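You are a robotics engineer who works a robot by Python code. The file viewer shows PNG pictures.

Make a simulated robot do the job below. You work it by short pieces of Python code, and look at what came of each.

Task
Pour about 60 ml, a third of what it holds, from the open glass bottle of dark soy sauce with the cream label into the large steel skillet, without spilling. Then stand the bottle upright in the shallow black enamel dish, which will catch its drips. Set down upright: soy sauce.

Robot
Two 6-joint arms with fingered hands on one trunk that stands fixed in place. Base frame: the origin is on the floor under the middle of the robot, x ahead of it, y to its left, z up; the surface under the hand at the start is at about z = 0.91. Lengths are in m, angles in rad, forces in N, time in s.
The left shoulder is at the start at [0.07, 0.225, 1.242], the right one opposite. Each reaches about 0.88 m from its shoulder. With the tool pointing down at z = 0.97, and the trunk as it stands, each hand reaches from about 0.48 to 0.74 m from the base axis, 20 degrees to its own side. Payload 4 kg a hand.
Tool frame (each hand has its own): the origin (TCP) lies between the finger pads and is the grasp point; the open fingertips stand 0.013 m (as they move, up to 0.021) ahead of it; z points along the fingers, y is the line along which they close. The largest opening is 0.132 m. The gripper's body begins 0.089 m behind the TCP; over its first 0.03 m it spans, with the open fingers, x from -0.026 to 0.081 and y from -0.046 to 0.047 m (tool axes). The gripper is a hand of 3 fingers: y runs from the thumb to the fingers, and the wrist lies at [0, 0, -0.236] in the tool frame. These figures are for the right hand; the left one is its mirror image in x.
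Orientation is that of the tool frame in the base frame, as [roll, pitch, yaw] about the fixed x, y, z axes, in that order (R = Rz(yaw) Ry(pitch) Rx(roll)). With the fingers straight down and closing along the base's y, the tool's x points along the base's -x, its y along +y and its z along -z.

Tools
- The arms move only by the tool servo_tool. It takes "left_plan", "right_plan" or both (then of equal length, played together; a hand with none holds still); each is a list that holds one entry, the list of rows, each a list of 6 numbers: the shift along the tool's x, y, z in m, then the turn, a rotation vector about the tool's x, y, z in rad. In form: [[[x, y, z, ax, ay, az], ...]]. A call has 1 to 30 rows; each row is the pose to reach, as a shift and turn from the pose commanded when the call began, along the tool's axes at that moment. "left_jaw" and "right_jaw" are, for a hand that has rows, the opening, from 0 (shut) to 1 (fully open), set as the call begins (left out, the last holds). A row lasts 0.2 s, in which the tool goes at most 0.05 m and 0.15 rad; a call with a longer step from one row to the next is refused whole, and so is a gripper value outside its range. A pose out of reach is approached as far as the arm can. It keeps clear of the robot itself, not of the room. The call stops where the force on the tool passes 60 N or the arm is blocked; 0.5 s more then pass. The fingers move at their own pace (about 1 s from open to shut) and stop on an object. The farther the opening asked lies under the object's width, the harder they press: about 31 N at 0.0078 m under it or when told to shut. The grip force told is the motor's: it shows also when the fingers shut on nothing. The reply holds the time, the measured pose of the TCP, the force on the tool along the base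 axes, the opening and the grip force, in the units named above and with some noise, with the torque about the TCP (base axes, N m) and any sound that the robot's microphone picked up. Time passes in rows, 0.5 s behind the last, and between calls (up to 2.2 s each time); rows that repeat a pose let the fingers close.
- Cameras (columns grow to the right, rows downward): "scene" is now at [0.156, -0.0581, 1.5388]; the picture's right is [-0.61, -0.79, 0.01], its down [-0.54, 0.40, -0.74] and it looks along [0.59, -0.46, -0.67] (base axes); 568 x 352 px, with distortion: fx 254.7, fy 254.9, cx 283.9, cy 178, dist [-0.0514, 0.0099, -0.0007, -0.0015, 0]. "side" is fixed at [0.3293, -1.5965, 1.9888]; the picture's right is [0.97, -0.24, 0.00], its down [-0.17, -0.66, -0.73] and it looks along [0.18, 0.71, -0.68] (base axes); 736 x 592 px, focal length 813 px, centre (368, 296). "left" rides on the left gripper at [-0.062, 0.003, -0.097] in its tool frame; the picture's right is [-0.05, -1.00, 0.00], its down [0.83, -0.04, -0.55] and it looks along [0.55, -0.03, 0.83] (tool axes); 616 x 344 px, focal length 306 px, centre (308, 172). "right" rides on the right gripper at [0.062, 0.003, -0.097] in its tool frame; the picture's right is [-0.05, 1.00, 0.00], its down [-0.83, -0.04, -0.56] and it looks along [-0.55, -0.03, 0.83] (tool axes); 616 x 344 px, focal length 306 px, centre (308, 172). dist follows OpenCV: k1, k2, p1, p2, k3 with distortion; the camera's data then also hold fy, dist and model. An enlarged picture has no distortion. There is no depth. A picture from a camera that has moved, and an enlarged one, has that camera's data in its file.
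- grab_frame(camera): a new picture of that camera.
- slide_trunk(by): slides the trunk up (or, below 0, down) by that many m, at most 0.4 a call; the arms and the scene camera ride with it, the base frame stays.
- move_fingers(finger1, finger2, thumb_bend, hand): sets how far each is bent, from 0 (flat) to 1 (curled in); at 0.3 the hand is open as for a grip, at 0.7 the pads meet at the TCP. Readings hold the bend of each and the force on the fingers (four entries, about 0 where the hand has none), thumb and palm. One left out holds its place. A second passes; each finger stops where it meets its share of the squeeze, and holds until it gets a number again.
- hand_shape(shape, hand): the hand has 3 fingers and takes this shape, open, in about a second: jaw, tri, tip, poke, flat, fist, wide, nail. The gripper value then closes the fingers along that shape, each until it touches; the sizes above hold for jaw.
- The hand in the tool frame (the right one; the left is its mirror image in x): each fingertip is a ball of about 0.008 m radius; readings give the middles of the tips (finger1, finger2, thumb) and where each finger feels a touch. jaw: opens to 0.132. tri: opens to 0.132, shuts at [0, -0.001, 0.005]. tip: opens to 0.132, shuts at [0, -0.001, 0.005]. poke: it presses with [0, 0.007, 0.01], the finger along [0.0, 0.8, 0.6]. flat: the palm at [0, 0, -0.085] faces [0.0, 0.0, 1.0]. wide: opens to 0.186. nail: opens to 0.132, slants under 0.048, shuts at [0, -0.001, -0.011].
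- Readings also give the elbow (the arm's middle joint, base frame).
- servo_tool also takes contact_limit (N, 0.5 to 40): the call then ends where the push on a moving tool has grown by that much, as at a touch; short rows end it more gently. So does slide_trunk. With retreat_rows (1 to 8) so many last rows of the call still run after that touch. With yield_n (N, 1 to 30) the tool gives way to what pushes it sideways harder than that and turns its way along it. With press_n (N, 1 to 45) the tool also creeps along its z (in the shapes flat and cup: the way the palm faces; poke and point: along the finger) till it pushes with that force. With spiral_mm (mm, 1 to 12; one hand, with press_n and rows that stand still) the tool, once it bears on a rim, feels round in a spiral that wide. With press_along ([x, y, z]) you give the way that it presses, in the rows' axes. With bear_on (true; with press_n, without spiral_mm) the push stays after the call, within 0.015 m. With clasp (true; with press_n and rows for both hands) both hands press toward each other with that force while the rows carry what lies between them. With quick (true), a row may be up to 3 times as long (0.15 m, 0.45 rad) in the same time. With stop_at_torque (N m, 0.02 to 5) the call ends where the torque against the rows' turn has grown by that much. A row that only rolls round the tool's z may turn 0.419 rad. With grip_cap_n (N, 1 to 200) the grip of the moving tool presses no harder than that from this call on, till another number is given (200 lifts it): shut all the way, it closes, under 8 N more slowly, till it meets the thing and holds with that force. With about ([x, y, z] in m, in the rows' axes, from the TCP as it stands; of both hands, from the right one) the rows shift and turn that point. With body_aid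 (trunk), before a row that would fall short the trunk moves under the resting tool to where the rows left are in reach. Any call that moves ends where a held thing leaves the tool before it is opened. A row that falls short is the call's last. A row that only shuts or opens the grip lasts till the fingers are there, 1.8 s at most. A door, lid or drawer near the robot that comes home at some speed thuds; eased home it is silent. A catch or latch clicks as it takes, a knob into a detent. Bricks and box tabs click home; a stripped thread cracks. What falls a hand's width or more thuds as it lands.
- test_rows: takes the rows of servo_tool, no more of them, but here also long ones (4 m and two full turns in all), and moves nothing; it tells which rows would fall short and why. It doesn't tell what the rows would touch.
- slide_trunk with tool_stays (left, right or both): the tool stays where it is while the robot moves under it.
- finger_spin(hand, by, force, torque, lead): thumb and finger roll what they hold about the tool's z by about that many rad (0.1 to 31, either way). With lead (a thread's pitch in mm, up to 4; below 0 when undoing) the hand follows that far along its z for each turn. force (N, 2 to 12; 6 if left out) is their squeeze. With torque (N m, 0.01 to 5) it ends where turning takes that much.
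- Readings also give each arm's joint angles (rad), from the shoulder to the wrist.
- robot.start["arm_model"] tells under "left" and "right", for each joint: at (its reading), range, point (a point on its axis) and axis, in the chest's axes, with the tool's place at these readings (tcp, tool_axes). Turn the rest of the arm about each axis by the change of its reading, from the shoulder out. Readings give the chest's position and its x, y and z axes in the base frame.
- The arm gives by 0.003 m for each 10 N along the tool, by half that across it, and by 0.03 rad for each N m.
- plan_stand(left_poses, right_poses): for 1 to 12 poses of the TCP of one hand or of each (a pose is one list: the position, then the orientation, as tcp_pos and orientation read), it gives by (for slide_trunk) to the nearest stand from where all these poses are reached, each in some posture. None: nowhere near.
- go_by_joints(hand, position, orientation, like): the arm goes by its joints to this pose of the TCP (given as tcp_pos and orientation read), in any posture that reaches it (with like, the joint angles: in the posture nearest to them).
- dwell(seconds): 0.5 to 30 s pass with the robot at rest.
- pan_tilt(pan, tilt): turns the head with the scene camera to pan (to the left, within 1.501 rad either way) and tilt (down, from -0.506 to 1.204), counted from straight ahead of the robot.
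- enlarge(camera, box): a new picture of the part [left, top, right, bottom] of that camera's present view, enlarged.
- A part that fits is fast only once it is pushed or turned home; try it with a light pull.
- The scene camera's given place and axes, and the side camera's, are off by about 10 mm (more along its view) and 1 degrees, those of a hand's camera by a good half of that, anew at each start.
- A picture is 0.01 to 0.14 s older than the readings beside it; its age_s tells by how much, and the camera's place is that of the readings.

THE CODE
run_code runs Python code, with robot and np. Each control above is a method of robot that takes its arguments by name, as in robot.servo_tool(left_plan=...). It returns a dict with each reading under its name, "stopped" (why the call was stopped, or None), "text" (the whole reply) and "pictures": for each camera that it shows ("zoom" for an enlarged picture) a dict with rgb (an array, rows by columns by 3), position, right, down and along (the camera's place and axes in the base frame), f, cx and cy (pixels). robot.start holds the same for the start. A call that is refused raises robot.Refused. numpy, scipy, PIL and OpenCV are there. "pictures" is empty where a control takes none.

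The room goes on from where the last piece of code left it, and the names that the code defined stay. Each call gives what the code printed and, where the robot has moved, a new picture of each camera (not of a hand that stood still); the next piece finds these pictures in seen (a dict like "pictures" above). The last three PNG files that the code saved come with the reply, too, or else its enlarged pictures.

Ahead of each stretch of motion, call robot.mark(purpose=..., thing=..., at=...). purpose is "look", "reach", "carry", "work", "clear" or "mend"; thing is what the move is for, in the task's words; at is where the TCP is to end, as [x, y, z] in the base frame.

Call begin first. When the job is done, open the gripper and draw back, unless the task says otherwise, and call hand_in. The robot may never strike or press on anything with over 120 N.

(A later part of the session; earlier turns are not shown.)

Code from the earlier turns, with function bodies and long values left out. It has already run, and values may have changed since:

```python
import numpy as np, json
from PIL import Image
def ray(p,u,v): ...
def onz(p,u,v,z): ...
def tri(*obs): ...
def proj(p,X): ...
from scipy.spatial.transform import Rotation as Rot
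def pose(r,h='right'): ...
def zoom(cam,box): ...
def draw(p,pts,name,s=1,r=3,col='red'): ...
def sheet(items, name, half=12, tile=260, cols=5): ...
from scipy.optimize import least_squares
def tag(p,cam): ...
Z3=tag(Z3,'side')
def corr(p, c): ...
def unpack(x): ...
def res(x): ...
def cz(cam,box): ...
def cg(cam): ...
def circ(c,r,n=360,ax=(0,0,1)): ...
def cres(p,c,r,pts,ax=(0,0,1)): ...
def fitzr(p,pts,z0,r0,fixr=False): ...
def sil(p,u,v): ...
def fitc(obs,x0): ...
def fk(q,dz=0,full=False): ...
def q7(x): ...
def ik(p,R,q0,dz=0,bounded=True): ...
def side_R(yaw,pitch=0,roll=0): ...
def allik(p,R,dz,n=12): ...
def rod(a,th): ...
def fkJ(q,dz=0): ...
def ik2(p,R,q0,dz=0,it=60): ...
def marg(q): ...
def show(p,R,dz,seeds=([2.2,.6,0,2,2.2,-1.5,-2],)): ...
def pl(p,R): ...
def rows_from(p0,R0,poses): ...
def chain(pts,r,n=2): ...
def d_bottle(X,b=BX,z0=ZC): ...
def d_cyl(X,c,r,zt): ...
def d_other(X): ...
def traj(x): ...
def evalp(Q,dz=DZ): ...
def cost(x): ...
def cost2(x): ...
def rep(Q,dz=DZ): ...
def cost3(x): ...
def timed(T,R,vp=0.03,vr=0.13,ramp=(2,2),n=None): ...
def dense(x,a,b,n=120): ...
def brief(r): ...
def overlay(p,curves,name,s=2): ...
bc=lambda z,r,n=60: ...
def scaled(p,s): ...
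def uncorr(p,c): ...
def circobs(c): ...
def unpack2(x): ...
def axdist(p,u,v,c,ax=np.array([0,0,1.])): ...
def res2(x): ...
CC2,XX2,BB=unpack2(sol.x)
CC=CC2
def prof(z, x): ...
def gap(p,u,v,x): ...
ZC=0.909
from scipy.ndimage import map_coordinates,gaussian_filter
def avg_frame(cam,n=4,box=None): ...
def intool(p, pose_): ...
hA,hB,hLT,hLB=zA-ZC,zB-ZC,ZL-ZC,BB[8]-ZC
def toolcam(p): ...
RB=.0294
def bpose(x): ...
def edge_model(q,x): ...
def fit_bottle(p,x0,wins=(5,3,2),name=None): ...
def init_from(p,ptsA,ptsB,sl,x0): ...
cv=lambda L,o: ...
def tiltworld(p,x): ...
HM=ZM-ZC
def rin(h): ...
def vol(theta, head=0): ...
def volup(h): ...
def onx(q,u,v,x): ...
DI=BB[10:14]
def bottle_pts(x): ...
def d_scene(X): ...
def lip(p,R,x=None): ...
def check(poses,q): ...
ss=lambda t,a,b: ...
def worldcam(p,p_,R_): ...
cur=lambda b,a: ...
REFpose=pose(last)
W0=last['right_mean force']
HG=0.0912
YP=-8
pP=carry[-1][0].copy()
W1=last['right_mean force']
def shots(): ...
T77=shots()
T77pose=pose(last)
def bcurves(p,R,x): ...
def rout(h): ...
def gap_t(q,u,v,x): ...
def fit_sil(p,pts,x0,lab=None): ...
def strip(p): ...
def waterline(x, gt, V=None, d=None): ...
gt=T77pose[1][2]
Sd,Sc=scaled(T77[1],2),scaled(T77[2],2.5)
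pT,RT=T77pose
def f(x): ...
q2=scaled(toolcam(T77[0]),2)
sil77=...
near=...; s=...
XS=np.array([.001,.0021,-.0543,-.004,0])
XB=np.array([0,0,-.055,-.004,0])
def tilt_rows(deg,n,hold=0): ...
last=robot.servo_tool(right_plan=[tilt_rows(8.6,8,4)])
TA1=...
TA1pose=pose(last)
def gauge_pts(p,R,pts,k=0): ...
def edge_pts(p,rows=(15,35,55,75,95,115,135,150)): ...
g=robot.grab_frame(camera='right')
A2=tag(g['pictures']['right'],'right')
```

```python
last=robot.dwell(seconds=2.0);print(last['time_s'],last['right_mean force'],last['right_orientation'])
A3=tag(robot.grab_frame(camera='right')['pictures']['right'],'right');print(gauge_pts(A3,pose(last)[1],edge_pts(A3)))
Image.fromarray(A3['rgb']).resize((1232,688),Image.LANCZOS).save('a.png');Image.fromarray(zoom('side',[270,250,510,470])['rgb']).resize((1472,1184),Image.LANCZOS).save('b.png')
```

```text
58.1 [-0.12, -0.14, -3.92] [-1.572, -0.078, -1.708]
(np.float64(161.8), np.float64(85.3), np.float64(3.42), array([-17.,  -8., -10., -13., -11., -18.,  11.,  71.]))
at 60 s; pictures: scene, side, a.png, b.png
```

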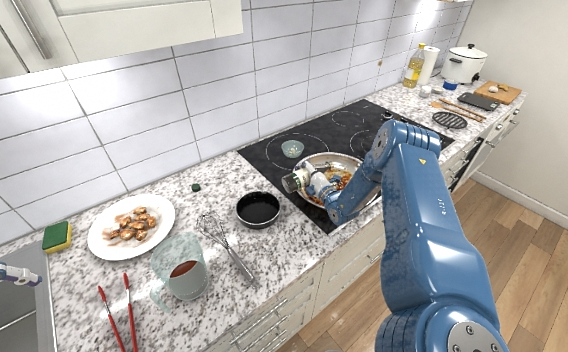

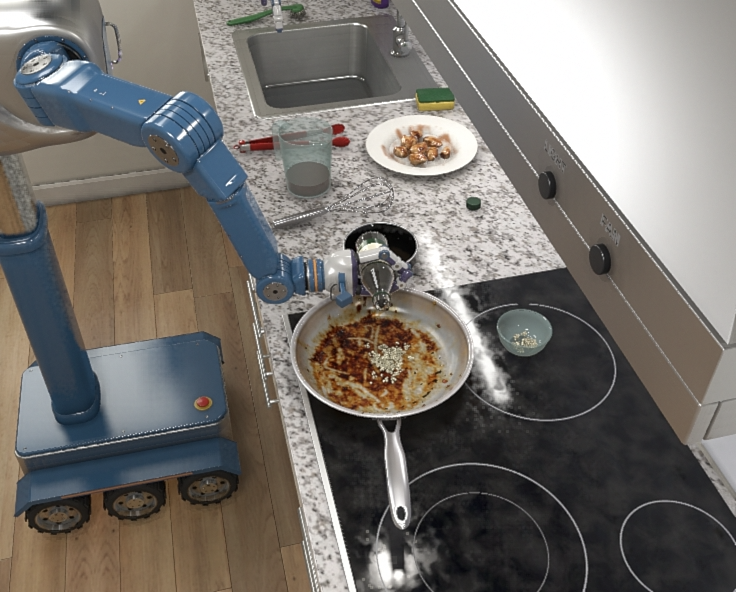

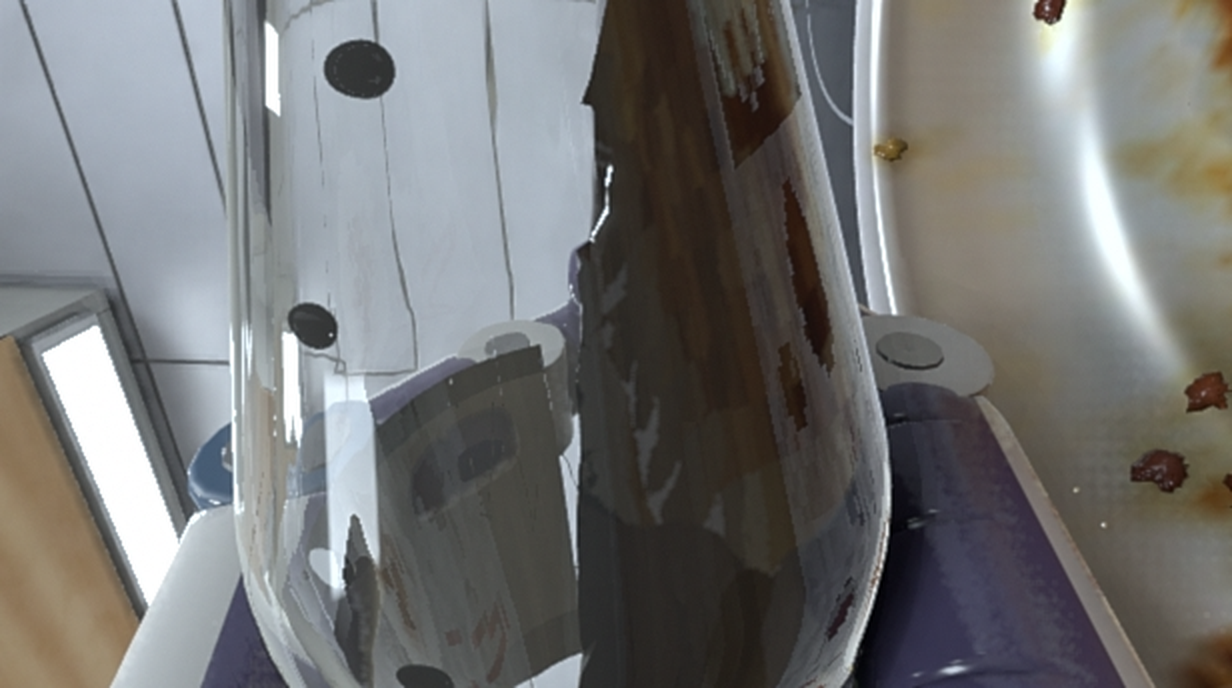

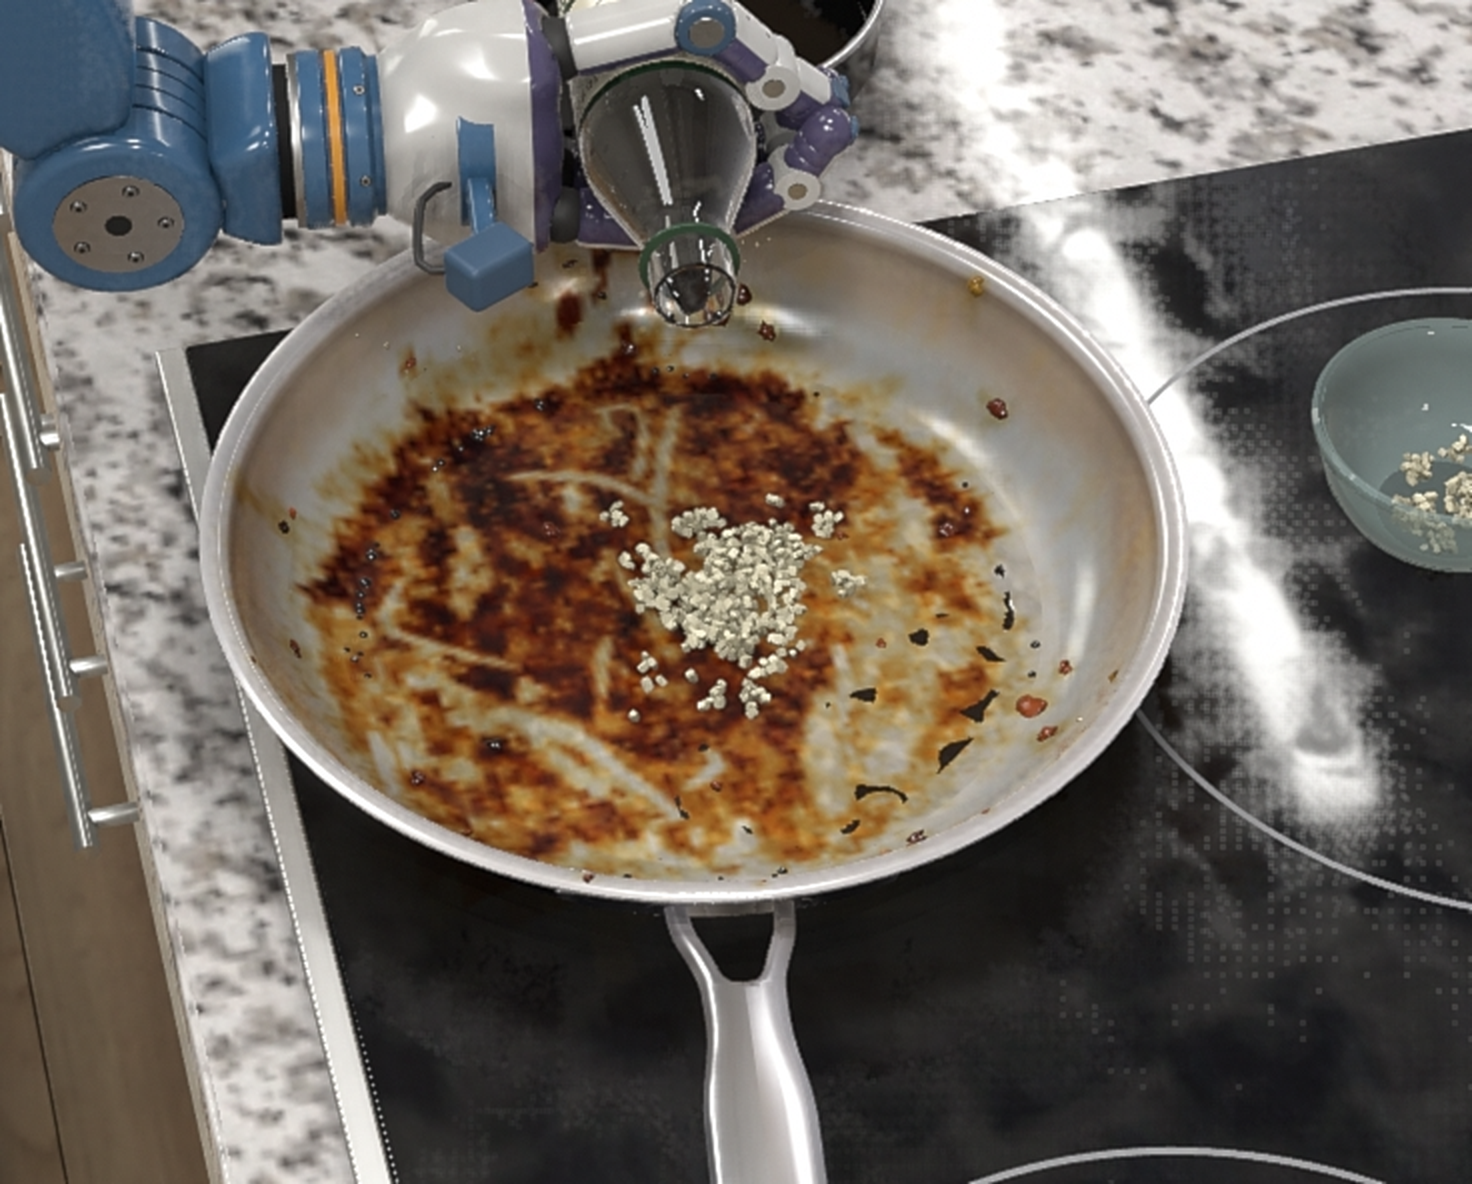

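```python
ROWS=np.array([20,35,50,65,80,95,110,125,140])
def lookup(R):
    q=toolcam(A3);Vs=np.arange(100,175,3.);Us=[]
    for V in Vs:
        L=waterline(XS,R[2],V)[0][0];L=L[(L-q['position'])@q['along']>.008];uv=proj(q,L);o=np.argsort(uv[:,1]);Us.append(np.interp(ROWS,uv[o,1],uv[o,0]))
    return Vs,np.array(Us)
def fast(p,LU):
    g=gaussian_filter(p['rgb'][:160,260:362].astype(float).mean(2),(2,.7));Vs,Us=LU;out=[]
    for j,v in enumerate(ROWS):
        d=g[v,:-4]-g[v,4:];u=262+np.argmax(d);out.append(np.interp(u,Us[::-1,j],Vs[::-1]))
    return float(np.median(out)),np.round(out)
Rnow=pose(last)[1];print(fast(A2,lookup(Rnow)),fast(A3,lookup(Rnow)))
DT=2.0
LU=lookup(Rnow@Rot.from_euler('z',DT,degrees=True).as_matrix())
robot.mark(purpose='work',thing='pour soy sauce into the skillet',at=[float(v) for v in pP])
last=robot.servo_tool(right_plan=[tilt_rows(DT,3,5)]);print(last['time_s'],lip(*pose(last)));TB=pose(last)
frames=[]
for k in range(10):
    fr=robot.grab_frame(camera='right')['pictures']['right'];V,o=fast(fr,LU);frames.append(fr);print(k,V,o)
    if V<=130.5:break
    last=robot.dwell(seconds=0.5);print(last['time_s'],last['right_mean force'])
if V<=133:
    last=robot.servo_tool(right_plan=[tilt_rows(-8.6-DT,5)]);brief(last);print(lip(*pose(last)))
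Image.fromarray(np.vstack([np.hstack([f['rgb'][:,200:440] for f in frames[i:i+5]]+[np.zeros((344,240*(5-len(frames[i:i+5])),3),np.uint8)]) for i in range(0,len(frames),5)])).save('a.png')
```

```text
(162.62946977011816, array([158., 160., 162., 163., 163., 162., 163., 164., 165.])) (157.95989907159347, array([156., 159., 162., 158., 157., 157., 153., 164., 166.]))
62.4 (array([ 0.5858, -0.625 ,  1.0257]), np.float64(87.2498043622448))
0 148.8278710004611 [147. 149. 149. 149. 149. 149. 148. 149. 150.]
63.7 [0.17, 0.0, -3.43]
1 138.73064742335006 [138. 138. 139. 140. 140. 139. 139. 138. 139.]
65.0 [0.07, 0.22, -3.74]
2 130.64414822151275 [130. 130. 131. 132. 130. 131. 126. 131. 150.]
66.3 [0.03, 0.13, -3.13]
3 129.3422151396921 [128. 129. 130. 129. 129. 130. 130. 129. 130.]
stopped None
time_s 68.5
right_tcp_pos [0.6534, -0.5353, 1.0322]
right_orientation [-1.576, -0.226, -1.707]
right_ft_force [-0.5, 1.3, -3.5]
right_moment [-0.08, -0.21, 0.0]
right_grip_width 0.0059
right_finger_force 31.0
right_bend [0.73, 0.73, 0.71]
right_finger forces [11.3, 13.4, 0.0, 0.0, 22.1, 0.0]
right_fingertips [[0.012, 0.002, 0.0009], [-0.0118, 0.0023, 0.001], [0.0005, -0.0013, -0.0021]]
right_joint angles [1.866, 0.86, 0.0, 1.525, 2.412, -1.258, -0.232]
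trunk travel left (down, up) [-0.834, 0.006]
chest axes [[0.9998, 0.0, -0.0196], [0.0, 1.0, 0.0004], [0.0196, -0.0004, 0.9998]]
['right_touch: [[0.0118, 0.0279, -0.0546], [-0.0125, 0.0285, -0.0541], [0.0, -0.0285, -0.0559]]']
(array([ 0.5856, -0.6246,  1.0435]), np.float64(76.82197504007357))
at 69 s; pictures: scene, right, side, a.png
```

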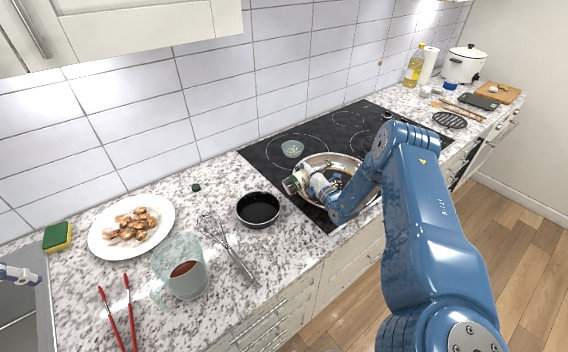

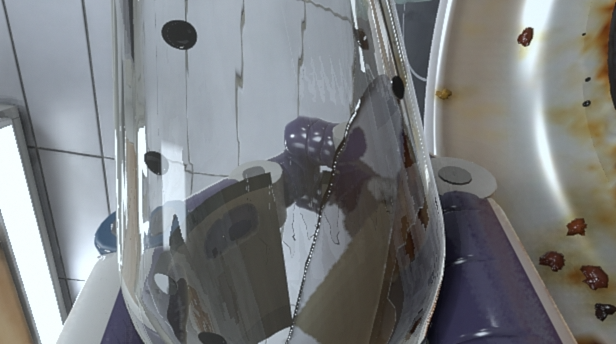

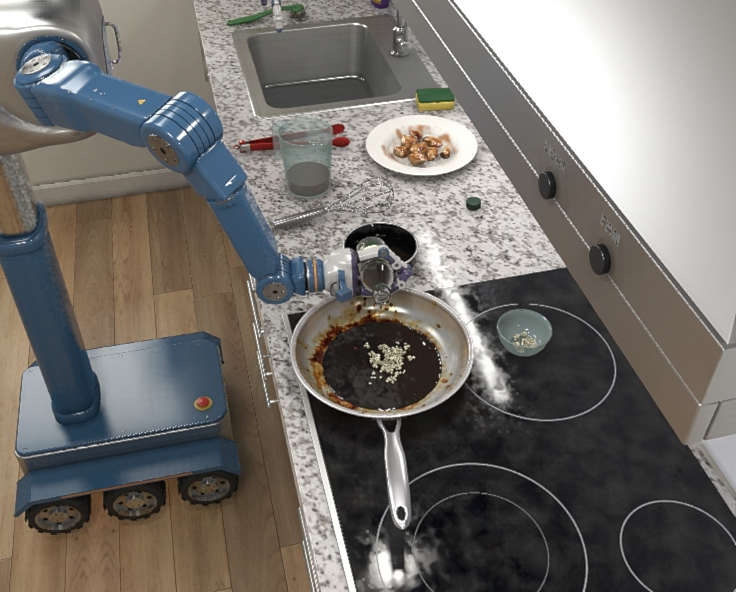

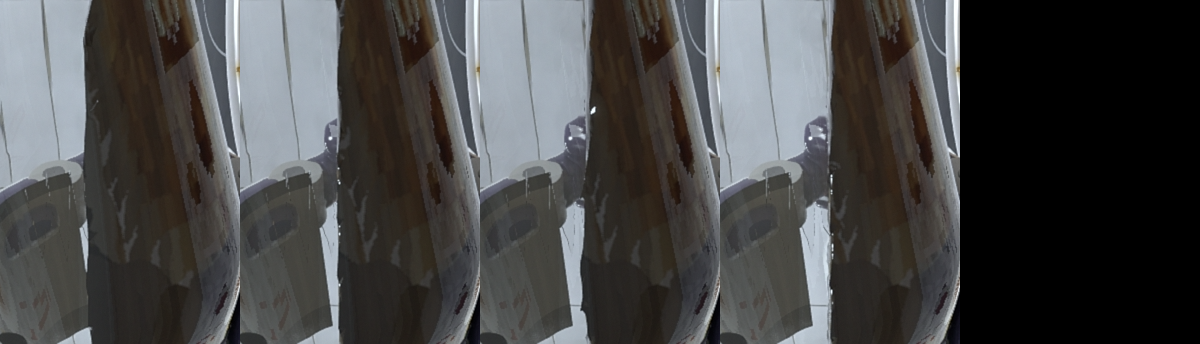

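```python
last=robot.dwell(seconds=3.0);print(last['time_s'],last['right_mean force'],W0,W1)
E77=avg_frame('right',3);E77pose=pose(last)
q=toolcam(E77);cs=[]
for V,col in[(120,'yellow'),(129,'red'),(138,'cyan')]:
    L,_,th,d=waterline(XS,E77pose[1][2],V);cs+=[(X[::12],col) for X in L]
overlay(q,cs,'a.png',2)
Image.fromarray(zoom('side',[270,215,520,470])['rgb']).resize((1472,1184),Image.LANCZOS).save('b.png')
Image.fromarray(zoom('scene',[230,135,390,235])['rgb']).resize((1136,702),Image.LANCZOS).save('c.png')
```

```text
75.0 [0.08, -0.15, -3.6] [-0.18, 0.06, -4.35] [0.0, -0.01, -4.39]
at 79 s; pictures: scene, side, a.png, b.png, c.png
```

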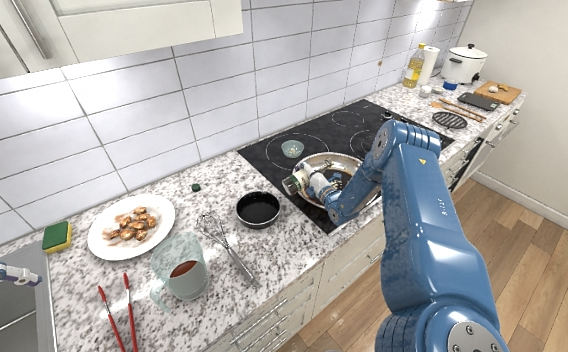

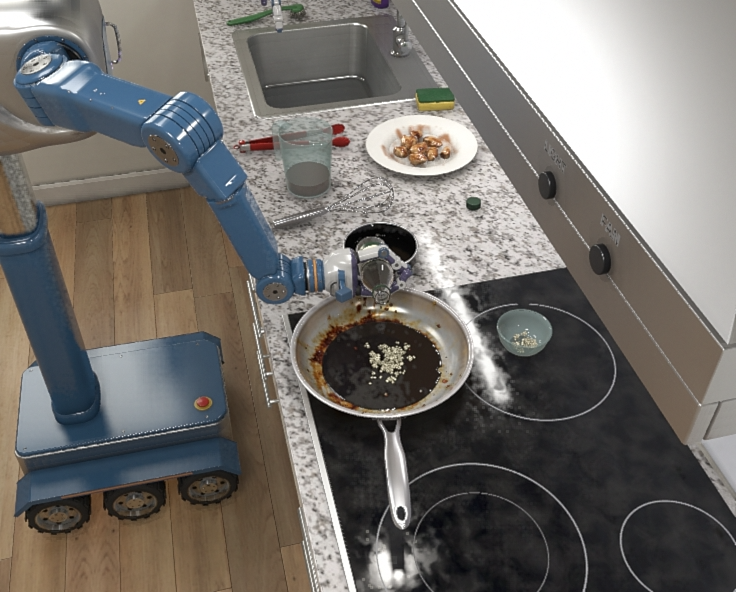

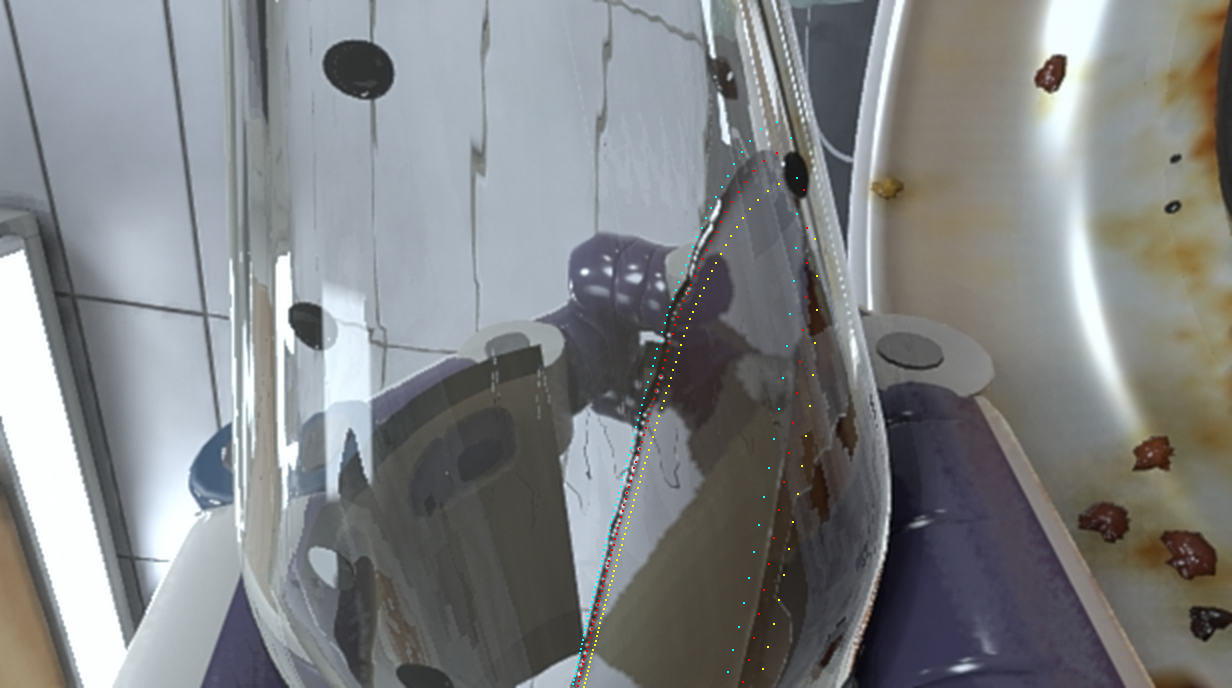

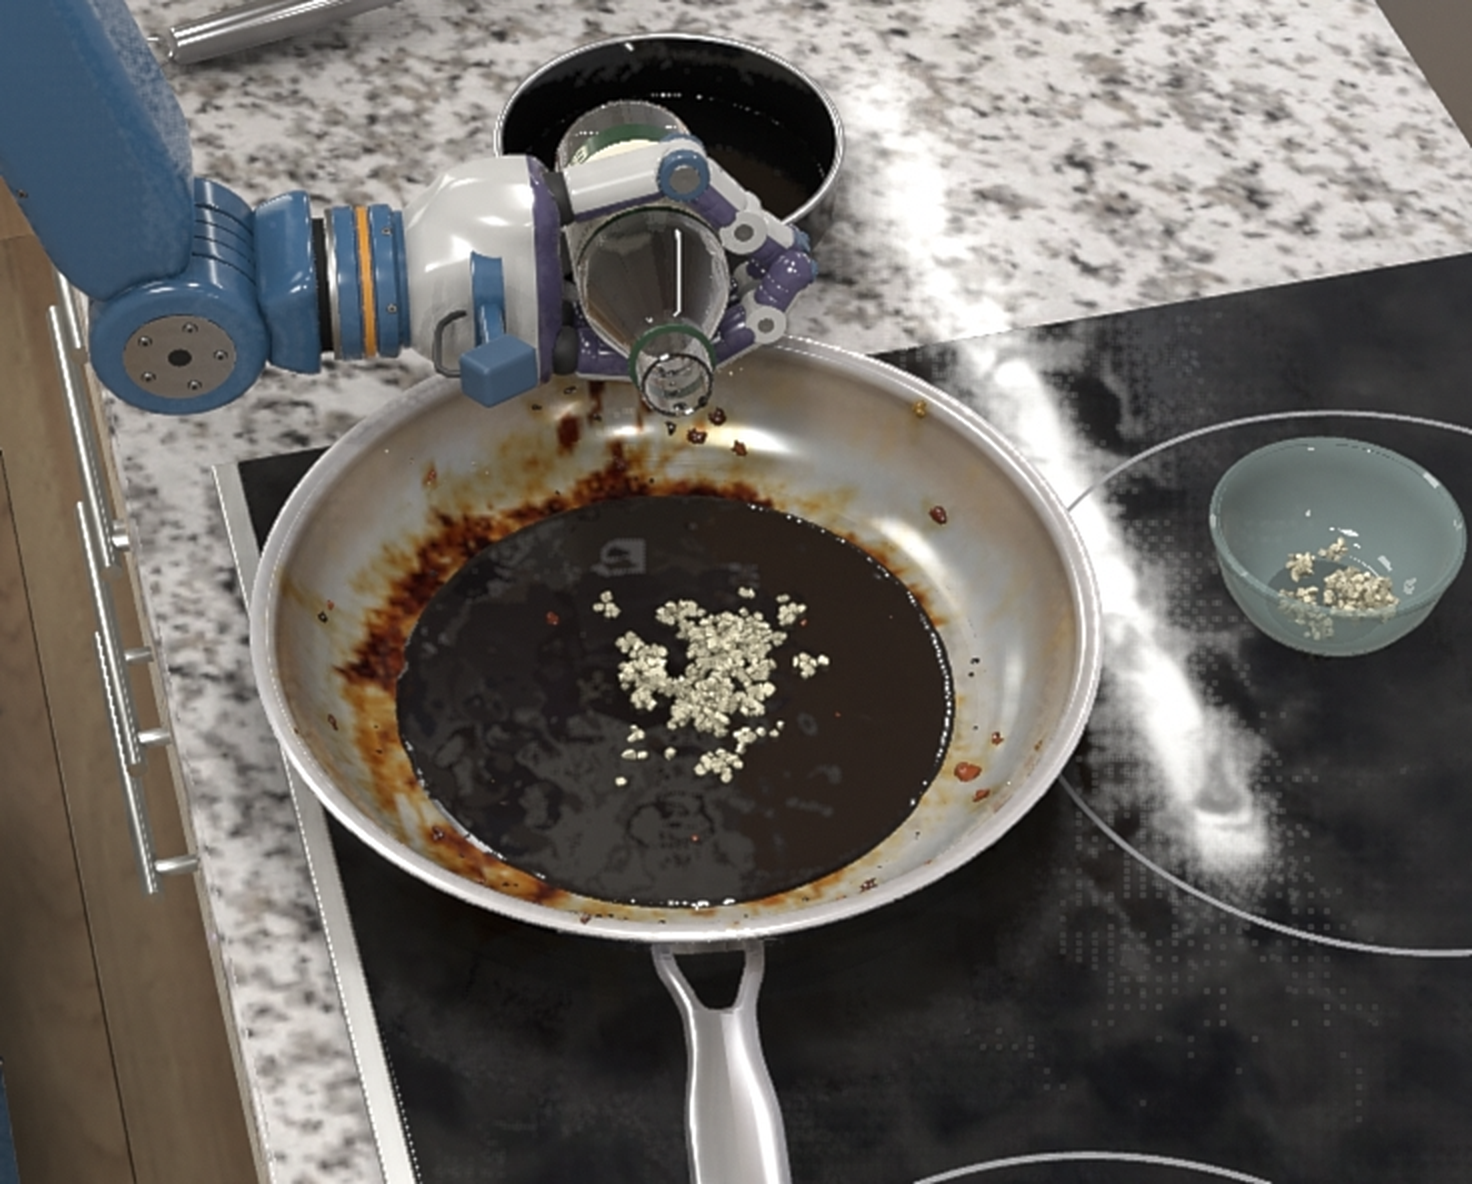

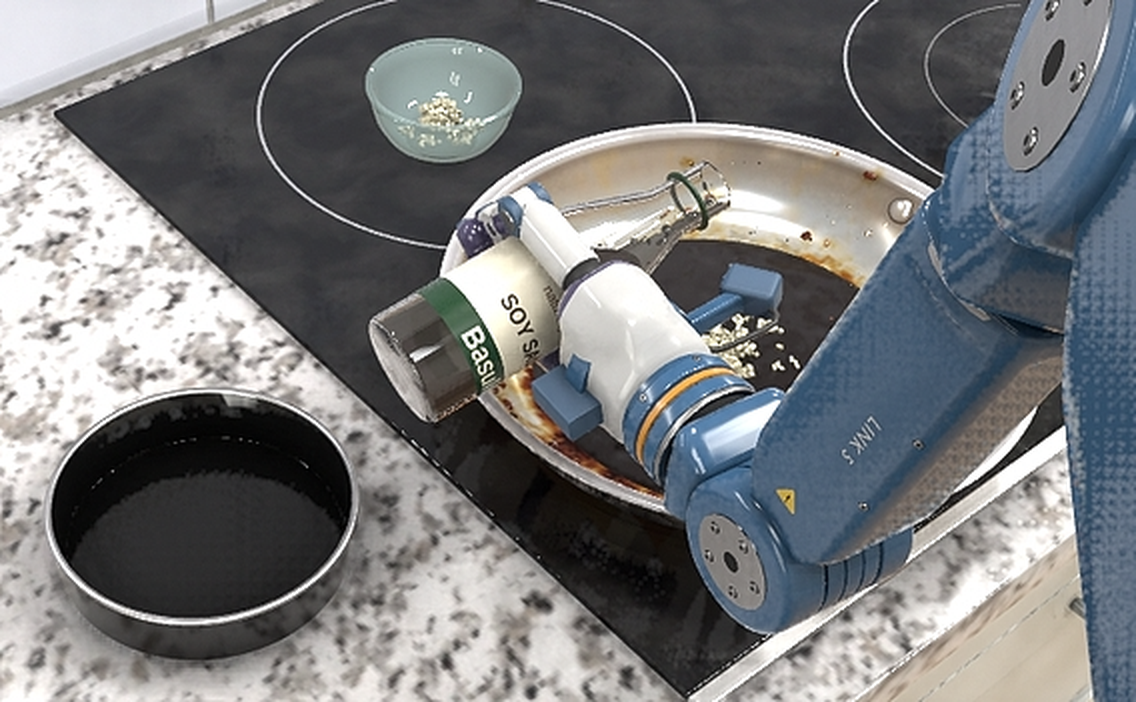

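```python
print(gauge_pts(E77,E77pose[1],[(795,380),(779,480),(760,580),(740,680)]),gauge_pts(E77,E77pose[1],[(690,275),(658,380),(622,500),(590,640)],1))
D1=scaled(cz('scene',[230,135,390,235]),2)
print('dish rim',fitc([(D1,[(46,512),(358,508),(215,389),(195,623)]),(corr(Z3,CC['side']),[(277,115),(463,112),(370,54),(370,171)])],DI))
print('floor',least_squares(lambda x:cres(D1,[DI[0],DI[1],x[0]],x[1],[(215,438),(80,490),(320,480),(130,451),(280,452)]),[.912,.068],x_scale=1e-3).x)
YD=8;p0,R0=pose(last);gT=np.array([0,0,-.055]);G0=p0+R0@gT
Rup=side_R(YD,0,0.15)
GD=np.array([DI[0],DI[1],.912+HG+.009])
Rerr=Rot.from_matrix(R0@side_R(YP,0,77).T).as_rotvec();n=28;back=[]
for t in np.arange(1,n+1)/n:
    G=np.array([G0[0]+(GD[0]-G0[0])*ss(t,.22,.76),G0[1]+(GD[1]-G0[1])*ss(t,.22,.76),G0[2]+(1.076-G0[2])*ss(t,-.02,.32)+(GD[2]-1.076)*ss(t,.6,1)])
    R=Rot.from_rotvec(Rerr*(1-ss(t,0,.4))).as_matrix()@side_R(YP+(YD-YP)*ss(t,.25,.8),0,77+(0.15-77)*ss(t,0,.58))
    back.append((G-R@gT,R))
check(back,np.array(last['right_joint angles']))
rows=rows_from(p0,R0,back);tr=robot.test_rows(right_plan=[rows]);print(tr['text'])
print(np.round([Rot.from_matrix(a[1]@b[1].T).magnitude() for a,b in zip(back[1:],back[:-1])],3))
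```

```text
(np.float64(131.2), np.float64(76.94), np.float64(-17.65), array([-1.,  1.,  1., -1.])) (np.float64(130.9), np.float64(76.94), np.float64(-17.7), array([ 2., -1.,  1., -3.]))
dish rim (array([ 0.6548, -0.3542,  0.9446,  0.0768]), array([ 0. , -0.3,  0.6,  0.2, -0. , -0.7, -0.1,  0.5]))
floor [0.9138 0.0723]
0 [ 0.653 -0.535  1.035] tilt 76.1 lip [0.004 0.026 1.048] hand [0.019 0.102 0.067] bot [0.031 0.049 0.076] [ 1.9   0.88  1.54  2.4  -1.24 -0.26] s 0.088 e 8e-08
1 [ 0.653 -0.535  1.04 ] tilt 73.7 lip [0.004 0.026 1.056] hand [0.024 0.106 0.072] bot [0.034 0.051 0.078] [ 1.92  0.89  1.56  2.39 -1.23 -0.32] s 0.087 e 3e-08
2 [ 0.653 -0.535  1.046] tilt 70.0 lip [0.004 0.027 1.069] hand [0.029 0.111 0.078] bot [0.035 0.053 0.078] [ 1.94  0.91  1.57  2.38 -1.22 -0.4 ] s 0.085 e 7e-08
3 [ 0.653 -0.535  1.053] tilt 65.2 lip [0.004 0.03  1.083] hand [0.036 0.117 0.085] bot [0.036 0.057 0.079] [ 1.98  0.93  1.59  2.37 -1.2  -0.5 ] s 0.083 e 1e-07
4 [ 0.653 -0.535  1.06 ] tilt 59.5 lip [0.005 0.033 1.099] hand [0.044 0.124 0.091] bot [0.034 0.061 0.079] [ 2.01  0.95  1.6   2.36 -1.18 -0.61] s 0.081 e 1e-07
5 [ 0.653 -0.535  1.066] tilt 53.1 lip [0.005 0.038 1.115] hand [0.051 0.128 0.097] bot [0.03  0.066 0.079] [ 2.04  0.97  1.62  2.35 -1.16 -0.74] s 0.079 e 2e-07
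6 [ 0.654 -0.534  1.071] tilt 46.3 lip [0.007 0.046 1.13 ] hand [0.059 0.13  0.103] bot [0.025 0.07  0.078] [ 2.06  0.98  1.63  2.34 -1.15 -0.88] s 0.077 e 8e-08
7 [ 0.656 -0.528  1.075] tilt 39.2 lip [0.01  0.059 1.143] hand [0.065 0.128 0.106] bot [0.022 0.071 0.077] [ 2.07  0.97  1.65  2.35 -1.14 -1.01] s 0.078 e 3e-08
8 [ 0.659 -0.519  1.076] tilt 32.1 lip [0.014 0.077 1.153] hand [0.069 0.124 0.107] bot [0.019 0.066 0.074] [ 2.07  0.95  1.66  2.36 -1.15 -1.14] s 0.080 e 1e-07
9 [ 0.663 -0.506  1.076] tilt 25.2 lip [0.02  0.098 1.159] hand [0.069 0.117 0.107] bot [0.017 0.059 0.072] [ 2.06  0.92  1.67  2.38 -1.17 -1.26] s 0.083 e 3e-07
10 [ 0.667 -0.491  1.076] tilt 18.8 lip [0.027 0.122 1.165] hand [0.07  0.11  0.107] bot [0.018 0.052 0.071] [ 2.05  0.88  1.68  2.4  -1.19 -1.37] s 0.086 e 4e-07
11 [ 0.672 -0.474  1.076] tilt 12.9 lip [0.033 0.147 1.169] hand [0.072 0.103 0.107] bot [0.023 0.047 0.072] [ 2.04  0.84  1.7   2.42 -1.21 -1.47] s 0.090 e 5e-07
12 [ 0.678 -0.455  1.076] tilt 7.9 lip [0.04  0.172 1.171] hand [0.077 0.096 0.107] bot [0.031 0.043 0.073] [ 2.03  0.79  1.71  2.44 -1.23 -1.55] s 0.095 e 5e-07
13 [ 0.683 -0.437  1.076] tilt 3.9 lip [0.046 0.196 1.173] hand [0.085 0.091 0.107] bot [0.041 0.041 0.074] [ 2.02  0.74  1.71  2.46 -1.25 -1.61] s 0.099 e 6e-07
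14 [ 0.689 -0.418  1.076] tilt 1.2 lip [0.052 0.218 1.173] hand [0.093 0.087 0.107] bot [0.054 0.04  0.075] [ 2.01  0.69  1.72  2.48 -1.26 -1.64] s 0.103 e 5e-07
15 [ 0.694 -0.4    1.076] tilt 0.0 lip [0.057 0.26  1.174] hand [0.098 0.085 0.107] bot [0.069 0.04  0.076] [ 2.    0.65  1.72  2.49 -1.28 -1.65] s 0.107 e 4e-07
16 [ 0.699 -0.384  1.076] tilt 0.1 lip [0.061 0.275 1.174] hand [0.103 0.085 0.107] bot [0.084 0.04  0.076] [ 1.99  0.6   1.72  2.5  -1.29 -1.64] s 0.110 e 2e-07
17 [ 0.703 -0.37   1.074] tilt 0.1 lip [0.065 0.288 1.172] hand [0.106 0.083 0.105] bot [0.097 0.038 0.074] [ 1.98  0.57  1.71  2.51 -1.3  -1.62] s 0.114 e 2e-07
18 [ 0.706 -0.358  1.07 ] tilt 0.1 lip [0.068 0.298 1.167] hand [0.107 0.078 0.101] bot [0.107 0.034 0.069] [ 1.96  0.53  1.7   2.52 -1.31 -1.61] s 0.117 e 1e-07
19 [ 0.708 -0.35   1.063] tilt 0.1 lip [0.07  0.305 1.161] hand [0.105 0.072 0.094] bot [0.114 0.028 0.063] [ 1.94  0.51  1.69  2.53 -1.32 -1.59] s 0.119 e 1e-07
20 [ 0.709 -0.346  1.056] tilt 0.1 lip [0.071 0.308 1.153] hand [0.101 0.064 0.087] bot [0.117 0.02  0.056] [ 1.91  0.49  1.66  2.53 -1.33 -1.58] s 0.122 e 6e-08
21 [ 0.709 -0.346  1.048] tilt 0.1 lip [0.071 0.309 1.145] hand [0.096 0.056 0.079] bot [0.117 0.012 0.047] [ 1.88  0.48  1.64  2.52 -1.34 -1.57] s 0.123 e 6e-08
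22 [ 0.709 -0.345  1.039] tilt 0.1 lip [0.071 0.309 1.137] hand [0.092 0.048 0.07 ] bot [0.117 0.003 0.039] [ 1.85  0.47  1.62  2.53 -1.35 -1.56] s 0.125 e 6e-08
23 [ 0.709 -0.345  1.031] tilt 0.1 lip [0.071 0.309 1.128] hand [0.088 0.039 0.062] bot [ 0.117 -0.005  0.031] [ 1.83  0.46  1.6   2.54 -1.36 -1.55] s 0.127 e 5e-08
24 [ 0.709 -0.345  1.023] tilt 0.1 lip [0.071 0.309 1.121] hand [0.085 0.032 0.054] bot [ 0.117 -0.012  0.023] [ 1.8   0.45  1.58  2.55 -1.37 -1.54] s 0.128 e 4e-08
25 [ 0.709 -0.345  1.018] tilt 0.1 lip [0.071 0.309 1.115] hand [0.083 0.026 0.049] bot [ 0.117 -0.018  0.017] [ 1.78  0.45  1.56  2.55 -1.38 -1.54] s 0.129 e 2e-08
26 [ 0.709 -0.345  1.014] tilt 0.1 lip [0.071 0.309 1.111] hand [0.081 0.022 0.045] bot [ 0.117 -0.022  0.013] [ 1.77  0.44  1.55  2.56 -1.38 -1.53] s 0.129 e 8e-09
27 [ 0.709 -0.345  1.012] tilt 0.1 lip [0.071 0.309 1.11 ] hand [0.081 0.021 0.043] bot [ 0.117 -0.023  0.012] [ 1.76  0.44  1.55  2.56 -1.38 -1.53] s 0.129 e 6e-06
every row is in reach
right fingertips at the last pose, as now bent (base frame): [[0.711, -0.348, 1.022], [0.711, -0.348, 0.998], [0.708, -0.345, 1.01]]
[0.042 0.065 0.084 0.099 0.111 0.119 0.123 0.124 0.121 0.115 0.105 0.091
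 0.074 0.054 0.034 0.026 0.024 0.021 0.017 0.012 0.006 0.001 0.    0.
 0.    0.    0.   ]
at 83 s; pictures: scene, side, 168_zoom.png
```

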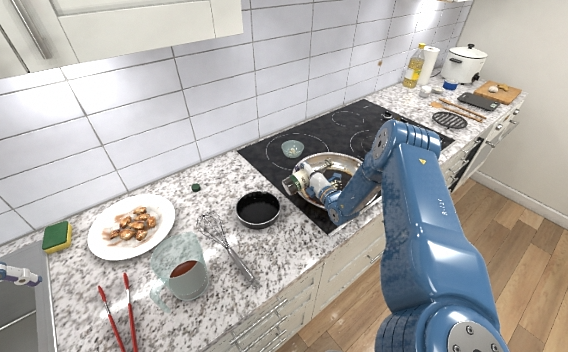

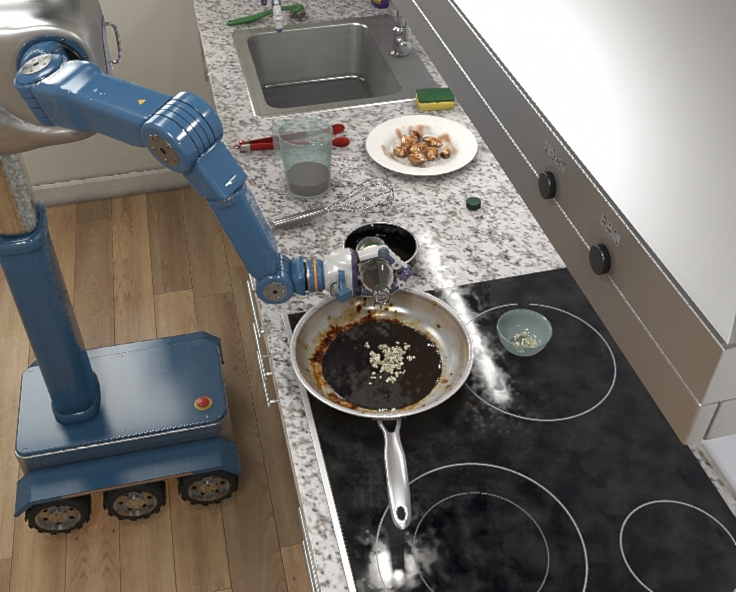

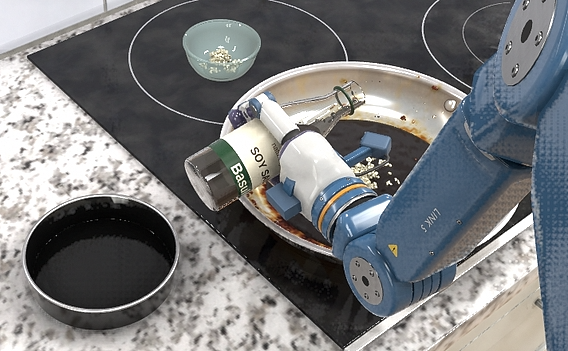

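```python
robot.mark(purpose='carry',thing='soy sauce bottle to the black enamel dish',at=[float(v) for v in back[-1][0]-[0,0,.007]])
last=robot.servo_tool(right_plan=[rows]);brief(last)
p,R=pose(last);print(p-back[-1][0],Rot.from_matrix(R@back[-1][1].T).as_rotvec(),lip(p,R))
F1=cz('side',[310,165,430,290]);F2=cz('scene',[220,155,310,235])
overlay(F1,bcurves(p,R,XB),'a.png',1.6);overlay(F2,bcurves(p,R,XB),'b.png',2)
```

```text
stopped None
time_s 90.0
right_tcp_pos [0.7101, -0.3461, 1.0088]
right_orientation [0.047, -1.571, -3.052]
right_ft_force [-0.4, -0.2, -4.7]
right_moment [0.0, -0.2, -0.02]
right_grip_width 0.0059
right_finger_force 31.0
right_bend [0.74, 0.74, 0.71]
right_finger forces [10.5, 11.6, 0.0, 0.1, 23.2, 0.0]
right_fingertips [[0.012, 0.002, 0.0009], [-0.0118, 0.0023, 0.001], [0.0005, -0.0013, -0.0021]]
right_joint angles [1.749, 0.433, 0.0, 1.538, 2.569, -1.388, -1.531]
trunk travel left (down, up) [-0.834, 0.006]
chest axes [[0.9998, 0.0, -0.0197], [0.0, 1.0, 0.0003], [0.0197, -0.0003, 0.9998]]
['right_touch: [[0.012, 0.028, -0.0546], [-0.0121, 0.0277, -0.054], [-0.0005, -0.0289, -0.0562]]']
[ 0.0008 -0.0006 -0.0034] [-0.0026 -0.0002 -0.003 ] (array([ 0.6546, -0.3416,  1.1064]), np.float64(0.2289305864563423))
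at 91 s; pictures: scene, right, side, a.png, b.png
```

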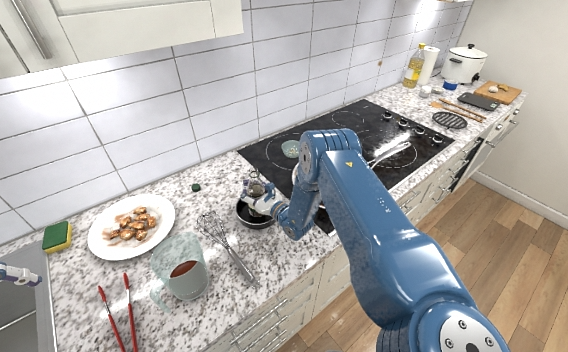

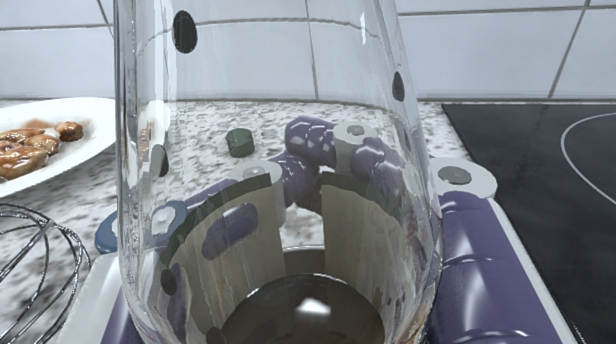

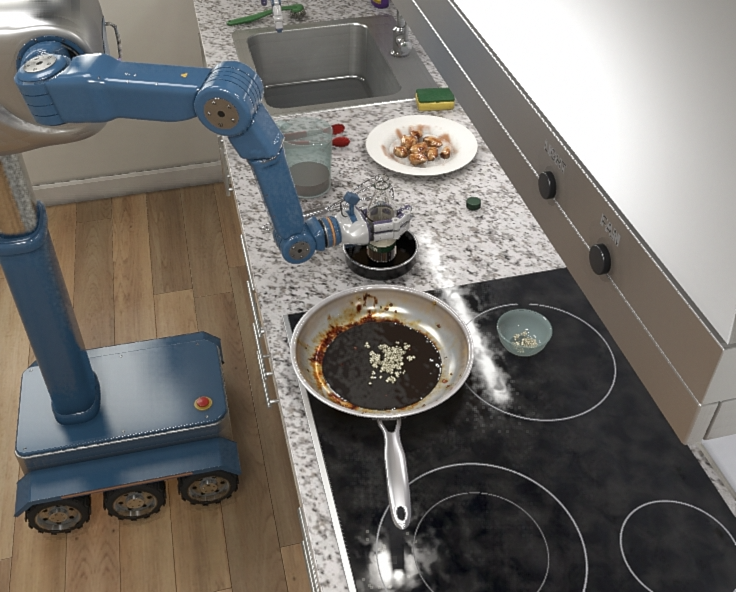

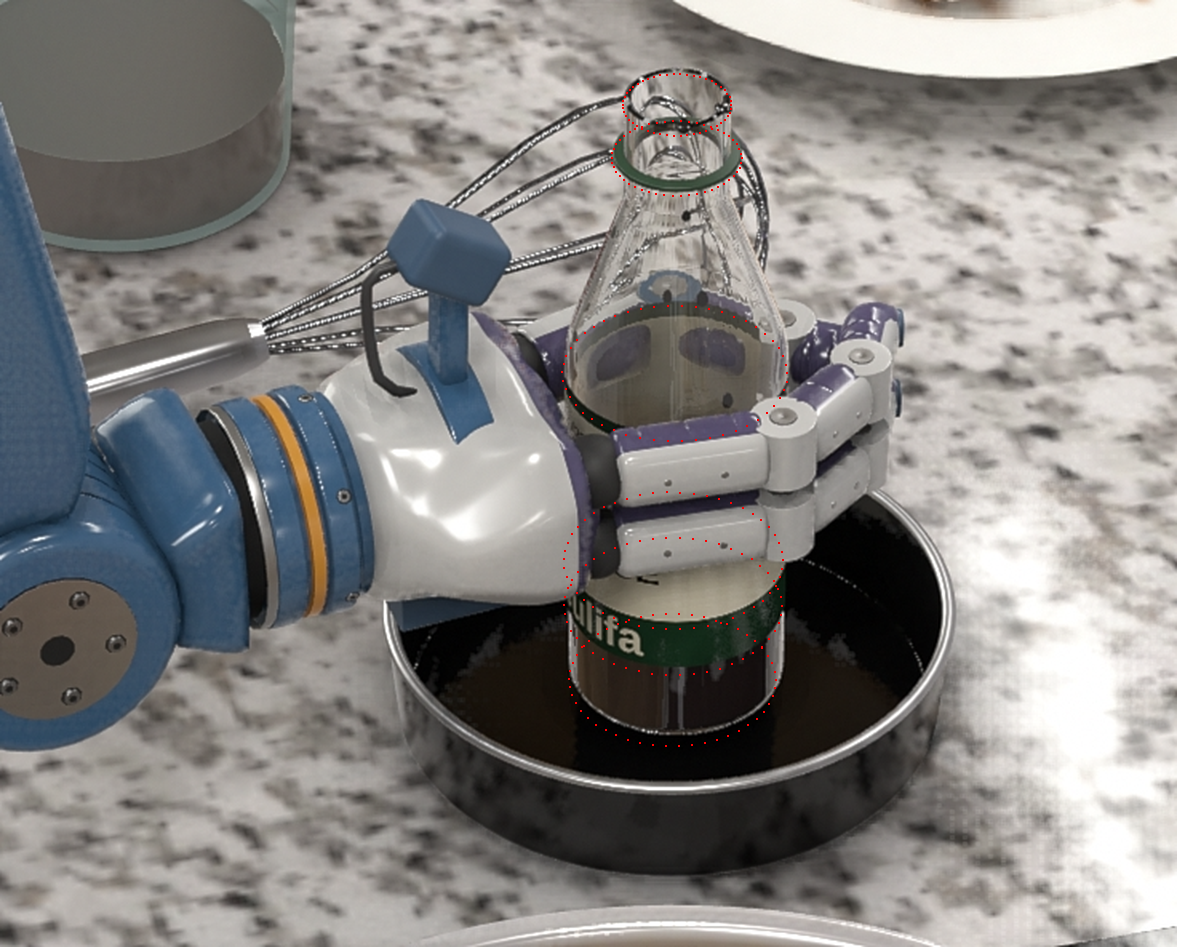

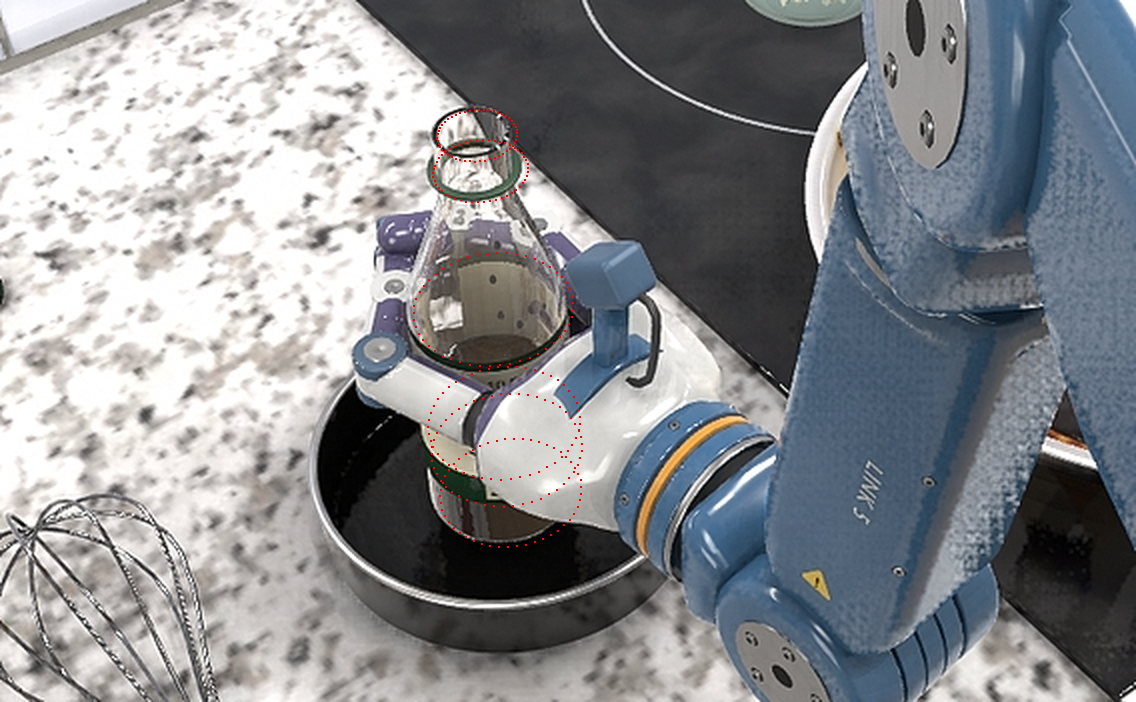

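```python
UP=seen['right'];qU=toolcam(tag(UP,'right'));b,a=bpose(XS)
lv=lambda pts:least_squares(lambda x:cres(qU,b+x[0]*a,.027,pts,a),[.075],x_scale=1e-3).x[0]
h0=lv([(300,215),(265,218.5)]);h1=lv([(305,274),(270,281),(345,283)]);print(h0,h1,volup(h0),volup(h1),volup(h0)-volup(h1))
p,R=pose(last);dn=R.T@np.array([0,0,-1.])
robot.mark(purpose='carry',thing='soy sauce bottle to the black enamel dish',at=[float(v) for v in p-[0,0,.005]])
last=robot.servo_tool(right_plan=[[list(map(float,dn*.0012*k))+[0,0,0] for k in range(1,10)]],contact_limit=3.0);brief(last)
```

```text
0.08974435579257264 0.061268138215288065 194.1265117974176 128.949448502192 65.1770632952256
stopped stopped in row 8 (right hand): the force on the tool changed by as much as was asked; the commanded pose now lies on the row's line, as far along as the tool got
time_s 94.3
right_tcp_pos [0.7109, -0.3446, 1.0049]
right_orientation [3.06, -1.569, 0.218]
right_ft_force [0.2, -0.1, -4.4]
right_moment [0.02, -0.18, -0.02]
right_grip_width 0.0059
right_finger_force 30.9
right_bend [0.74, 0.74, 0.71]
right_finger forces [10.5, 11.6, 0.0, 0.0, 23.2, 0.0]
right_fingertips [[0.012, 0.002, 0.0009], [-0.0118, 0.0023, 0.001], [0.0005, -0.0013, -0.0021]]
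right_joint angles [1.733, 0.428, 0.0, 1.524, 2.573, -1.388, -1.525]
trunk travel left (down, up) [-0.834, 0.006]
chest axes [[0.9998, 0.0, -0.0199], [0.0, 1.0, 0.0003], [0.0199, -0.0003, 0.9998]]
['right_touch: [[0.0118, 0.028, -0.054], [-0.0108, 0.0279, -0.054], [-0.0001, -0.029, -0.0557]]']
at 95 s; pictures: scene, right, side
```

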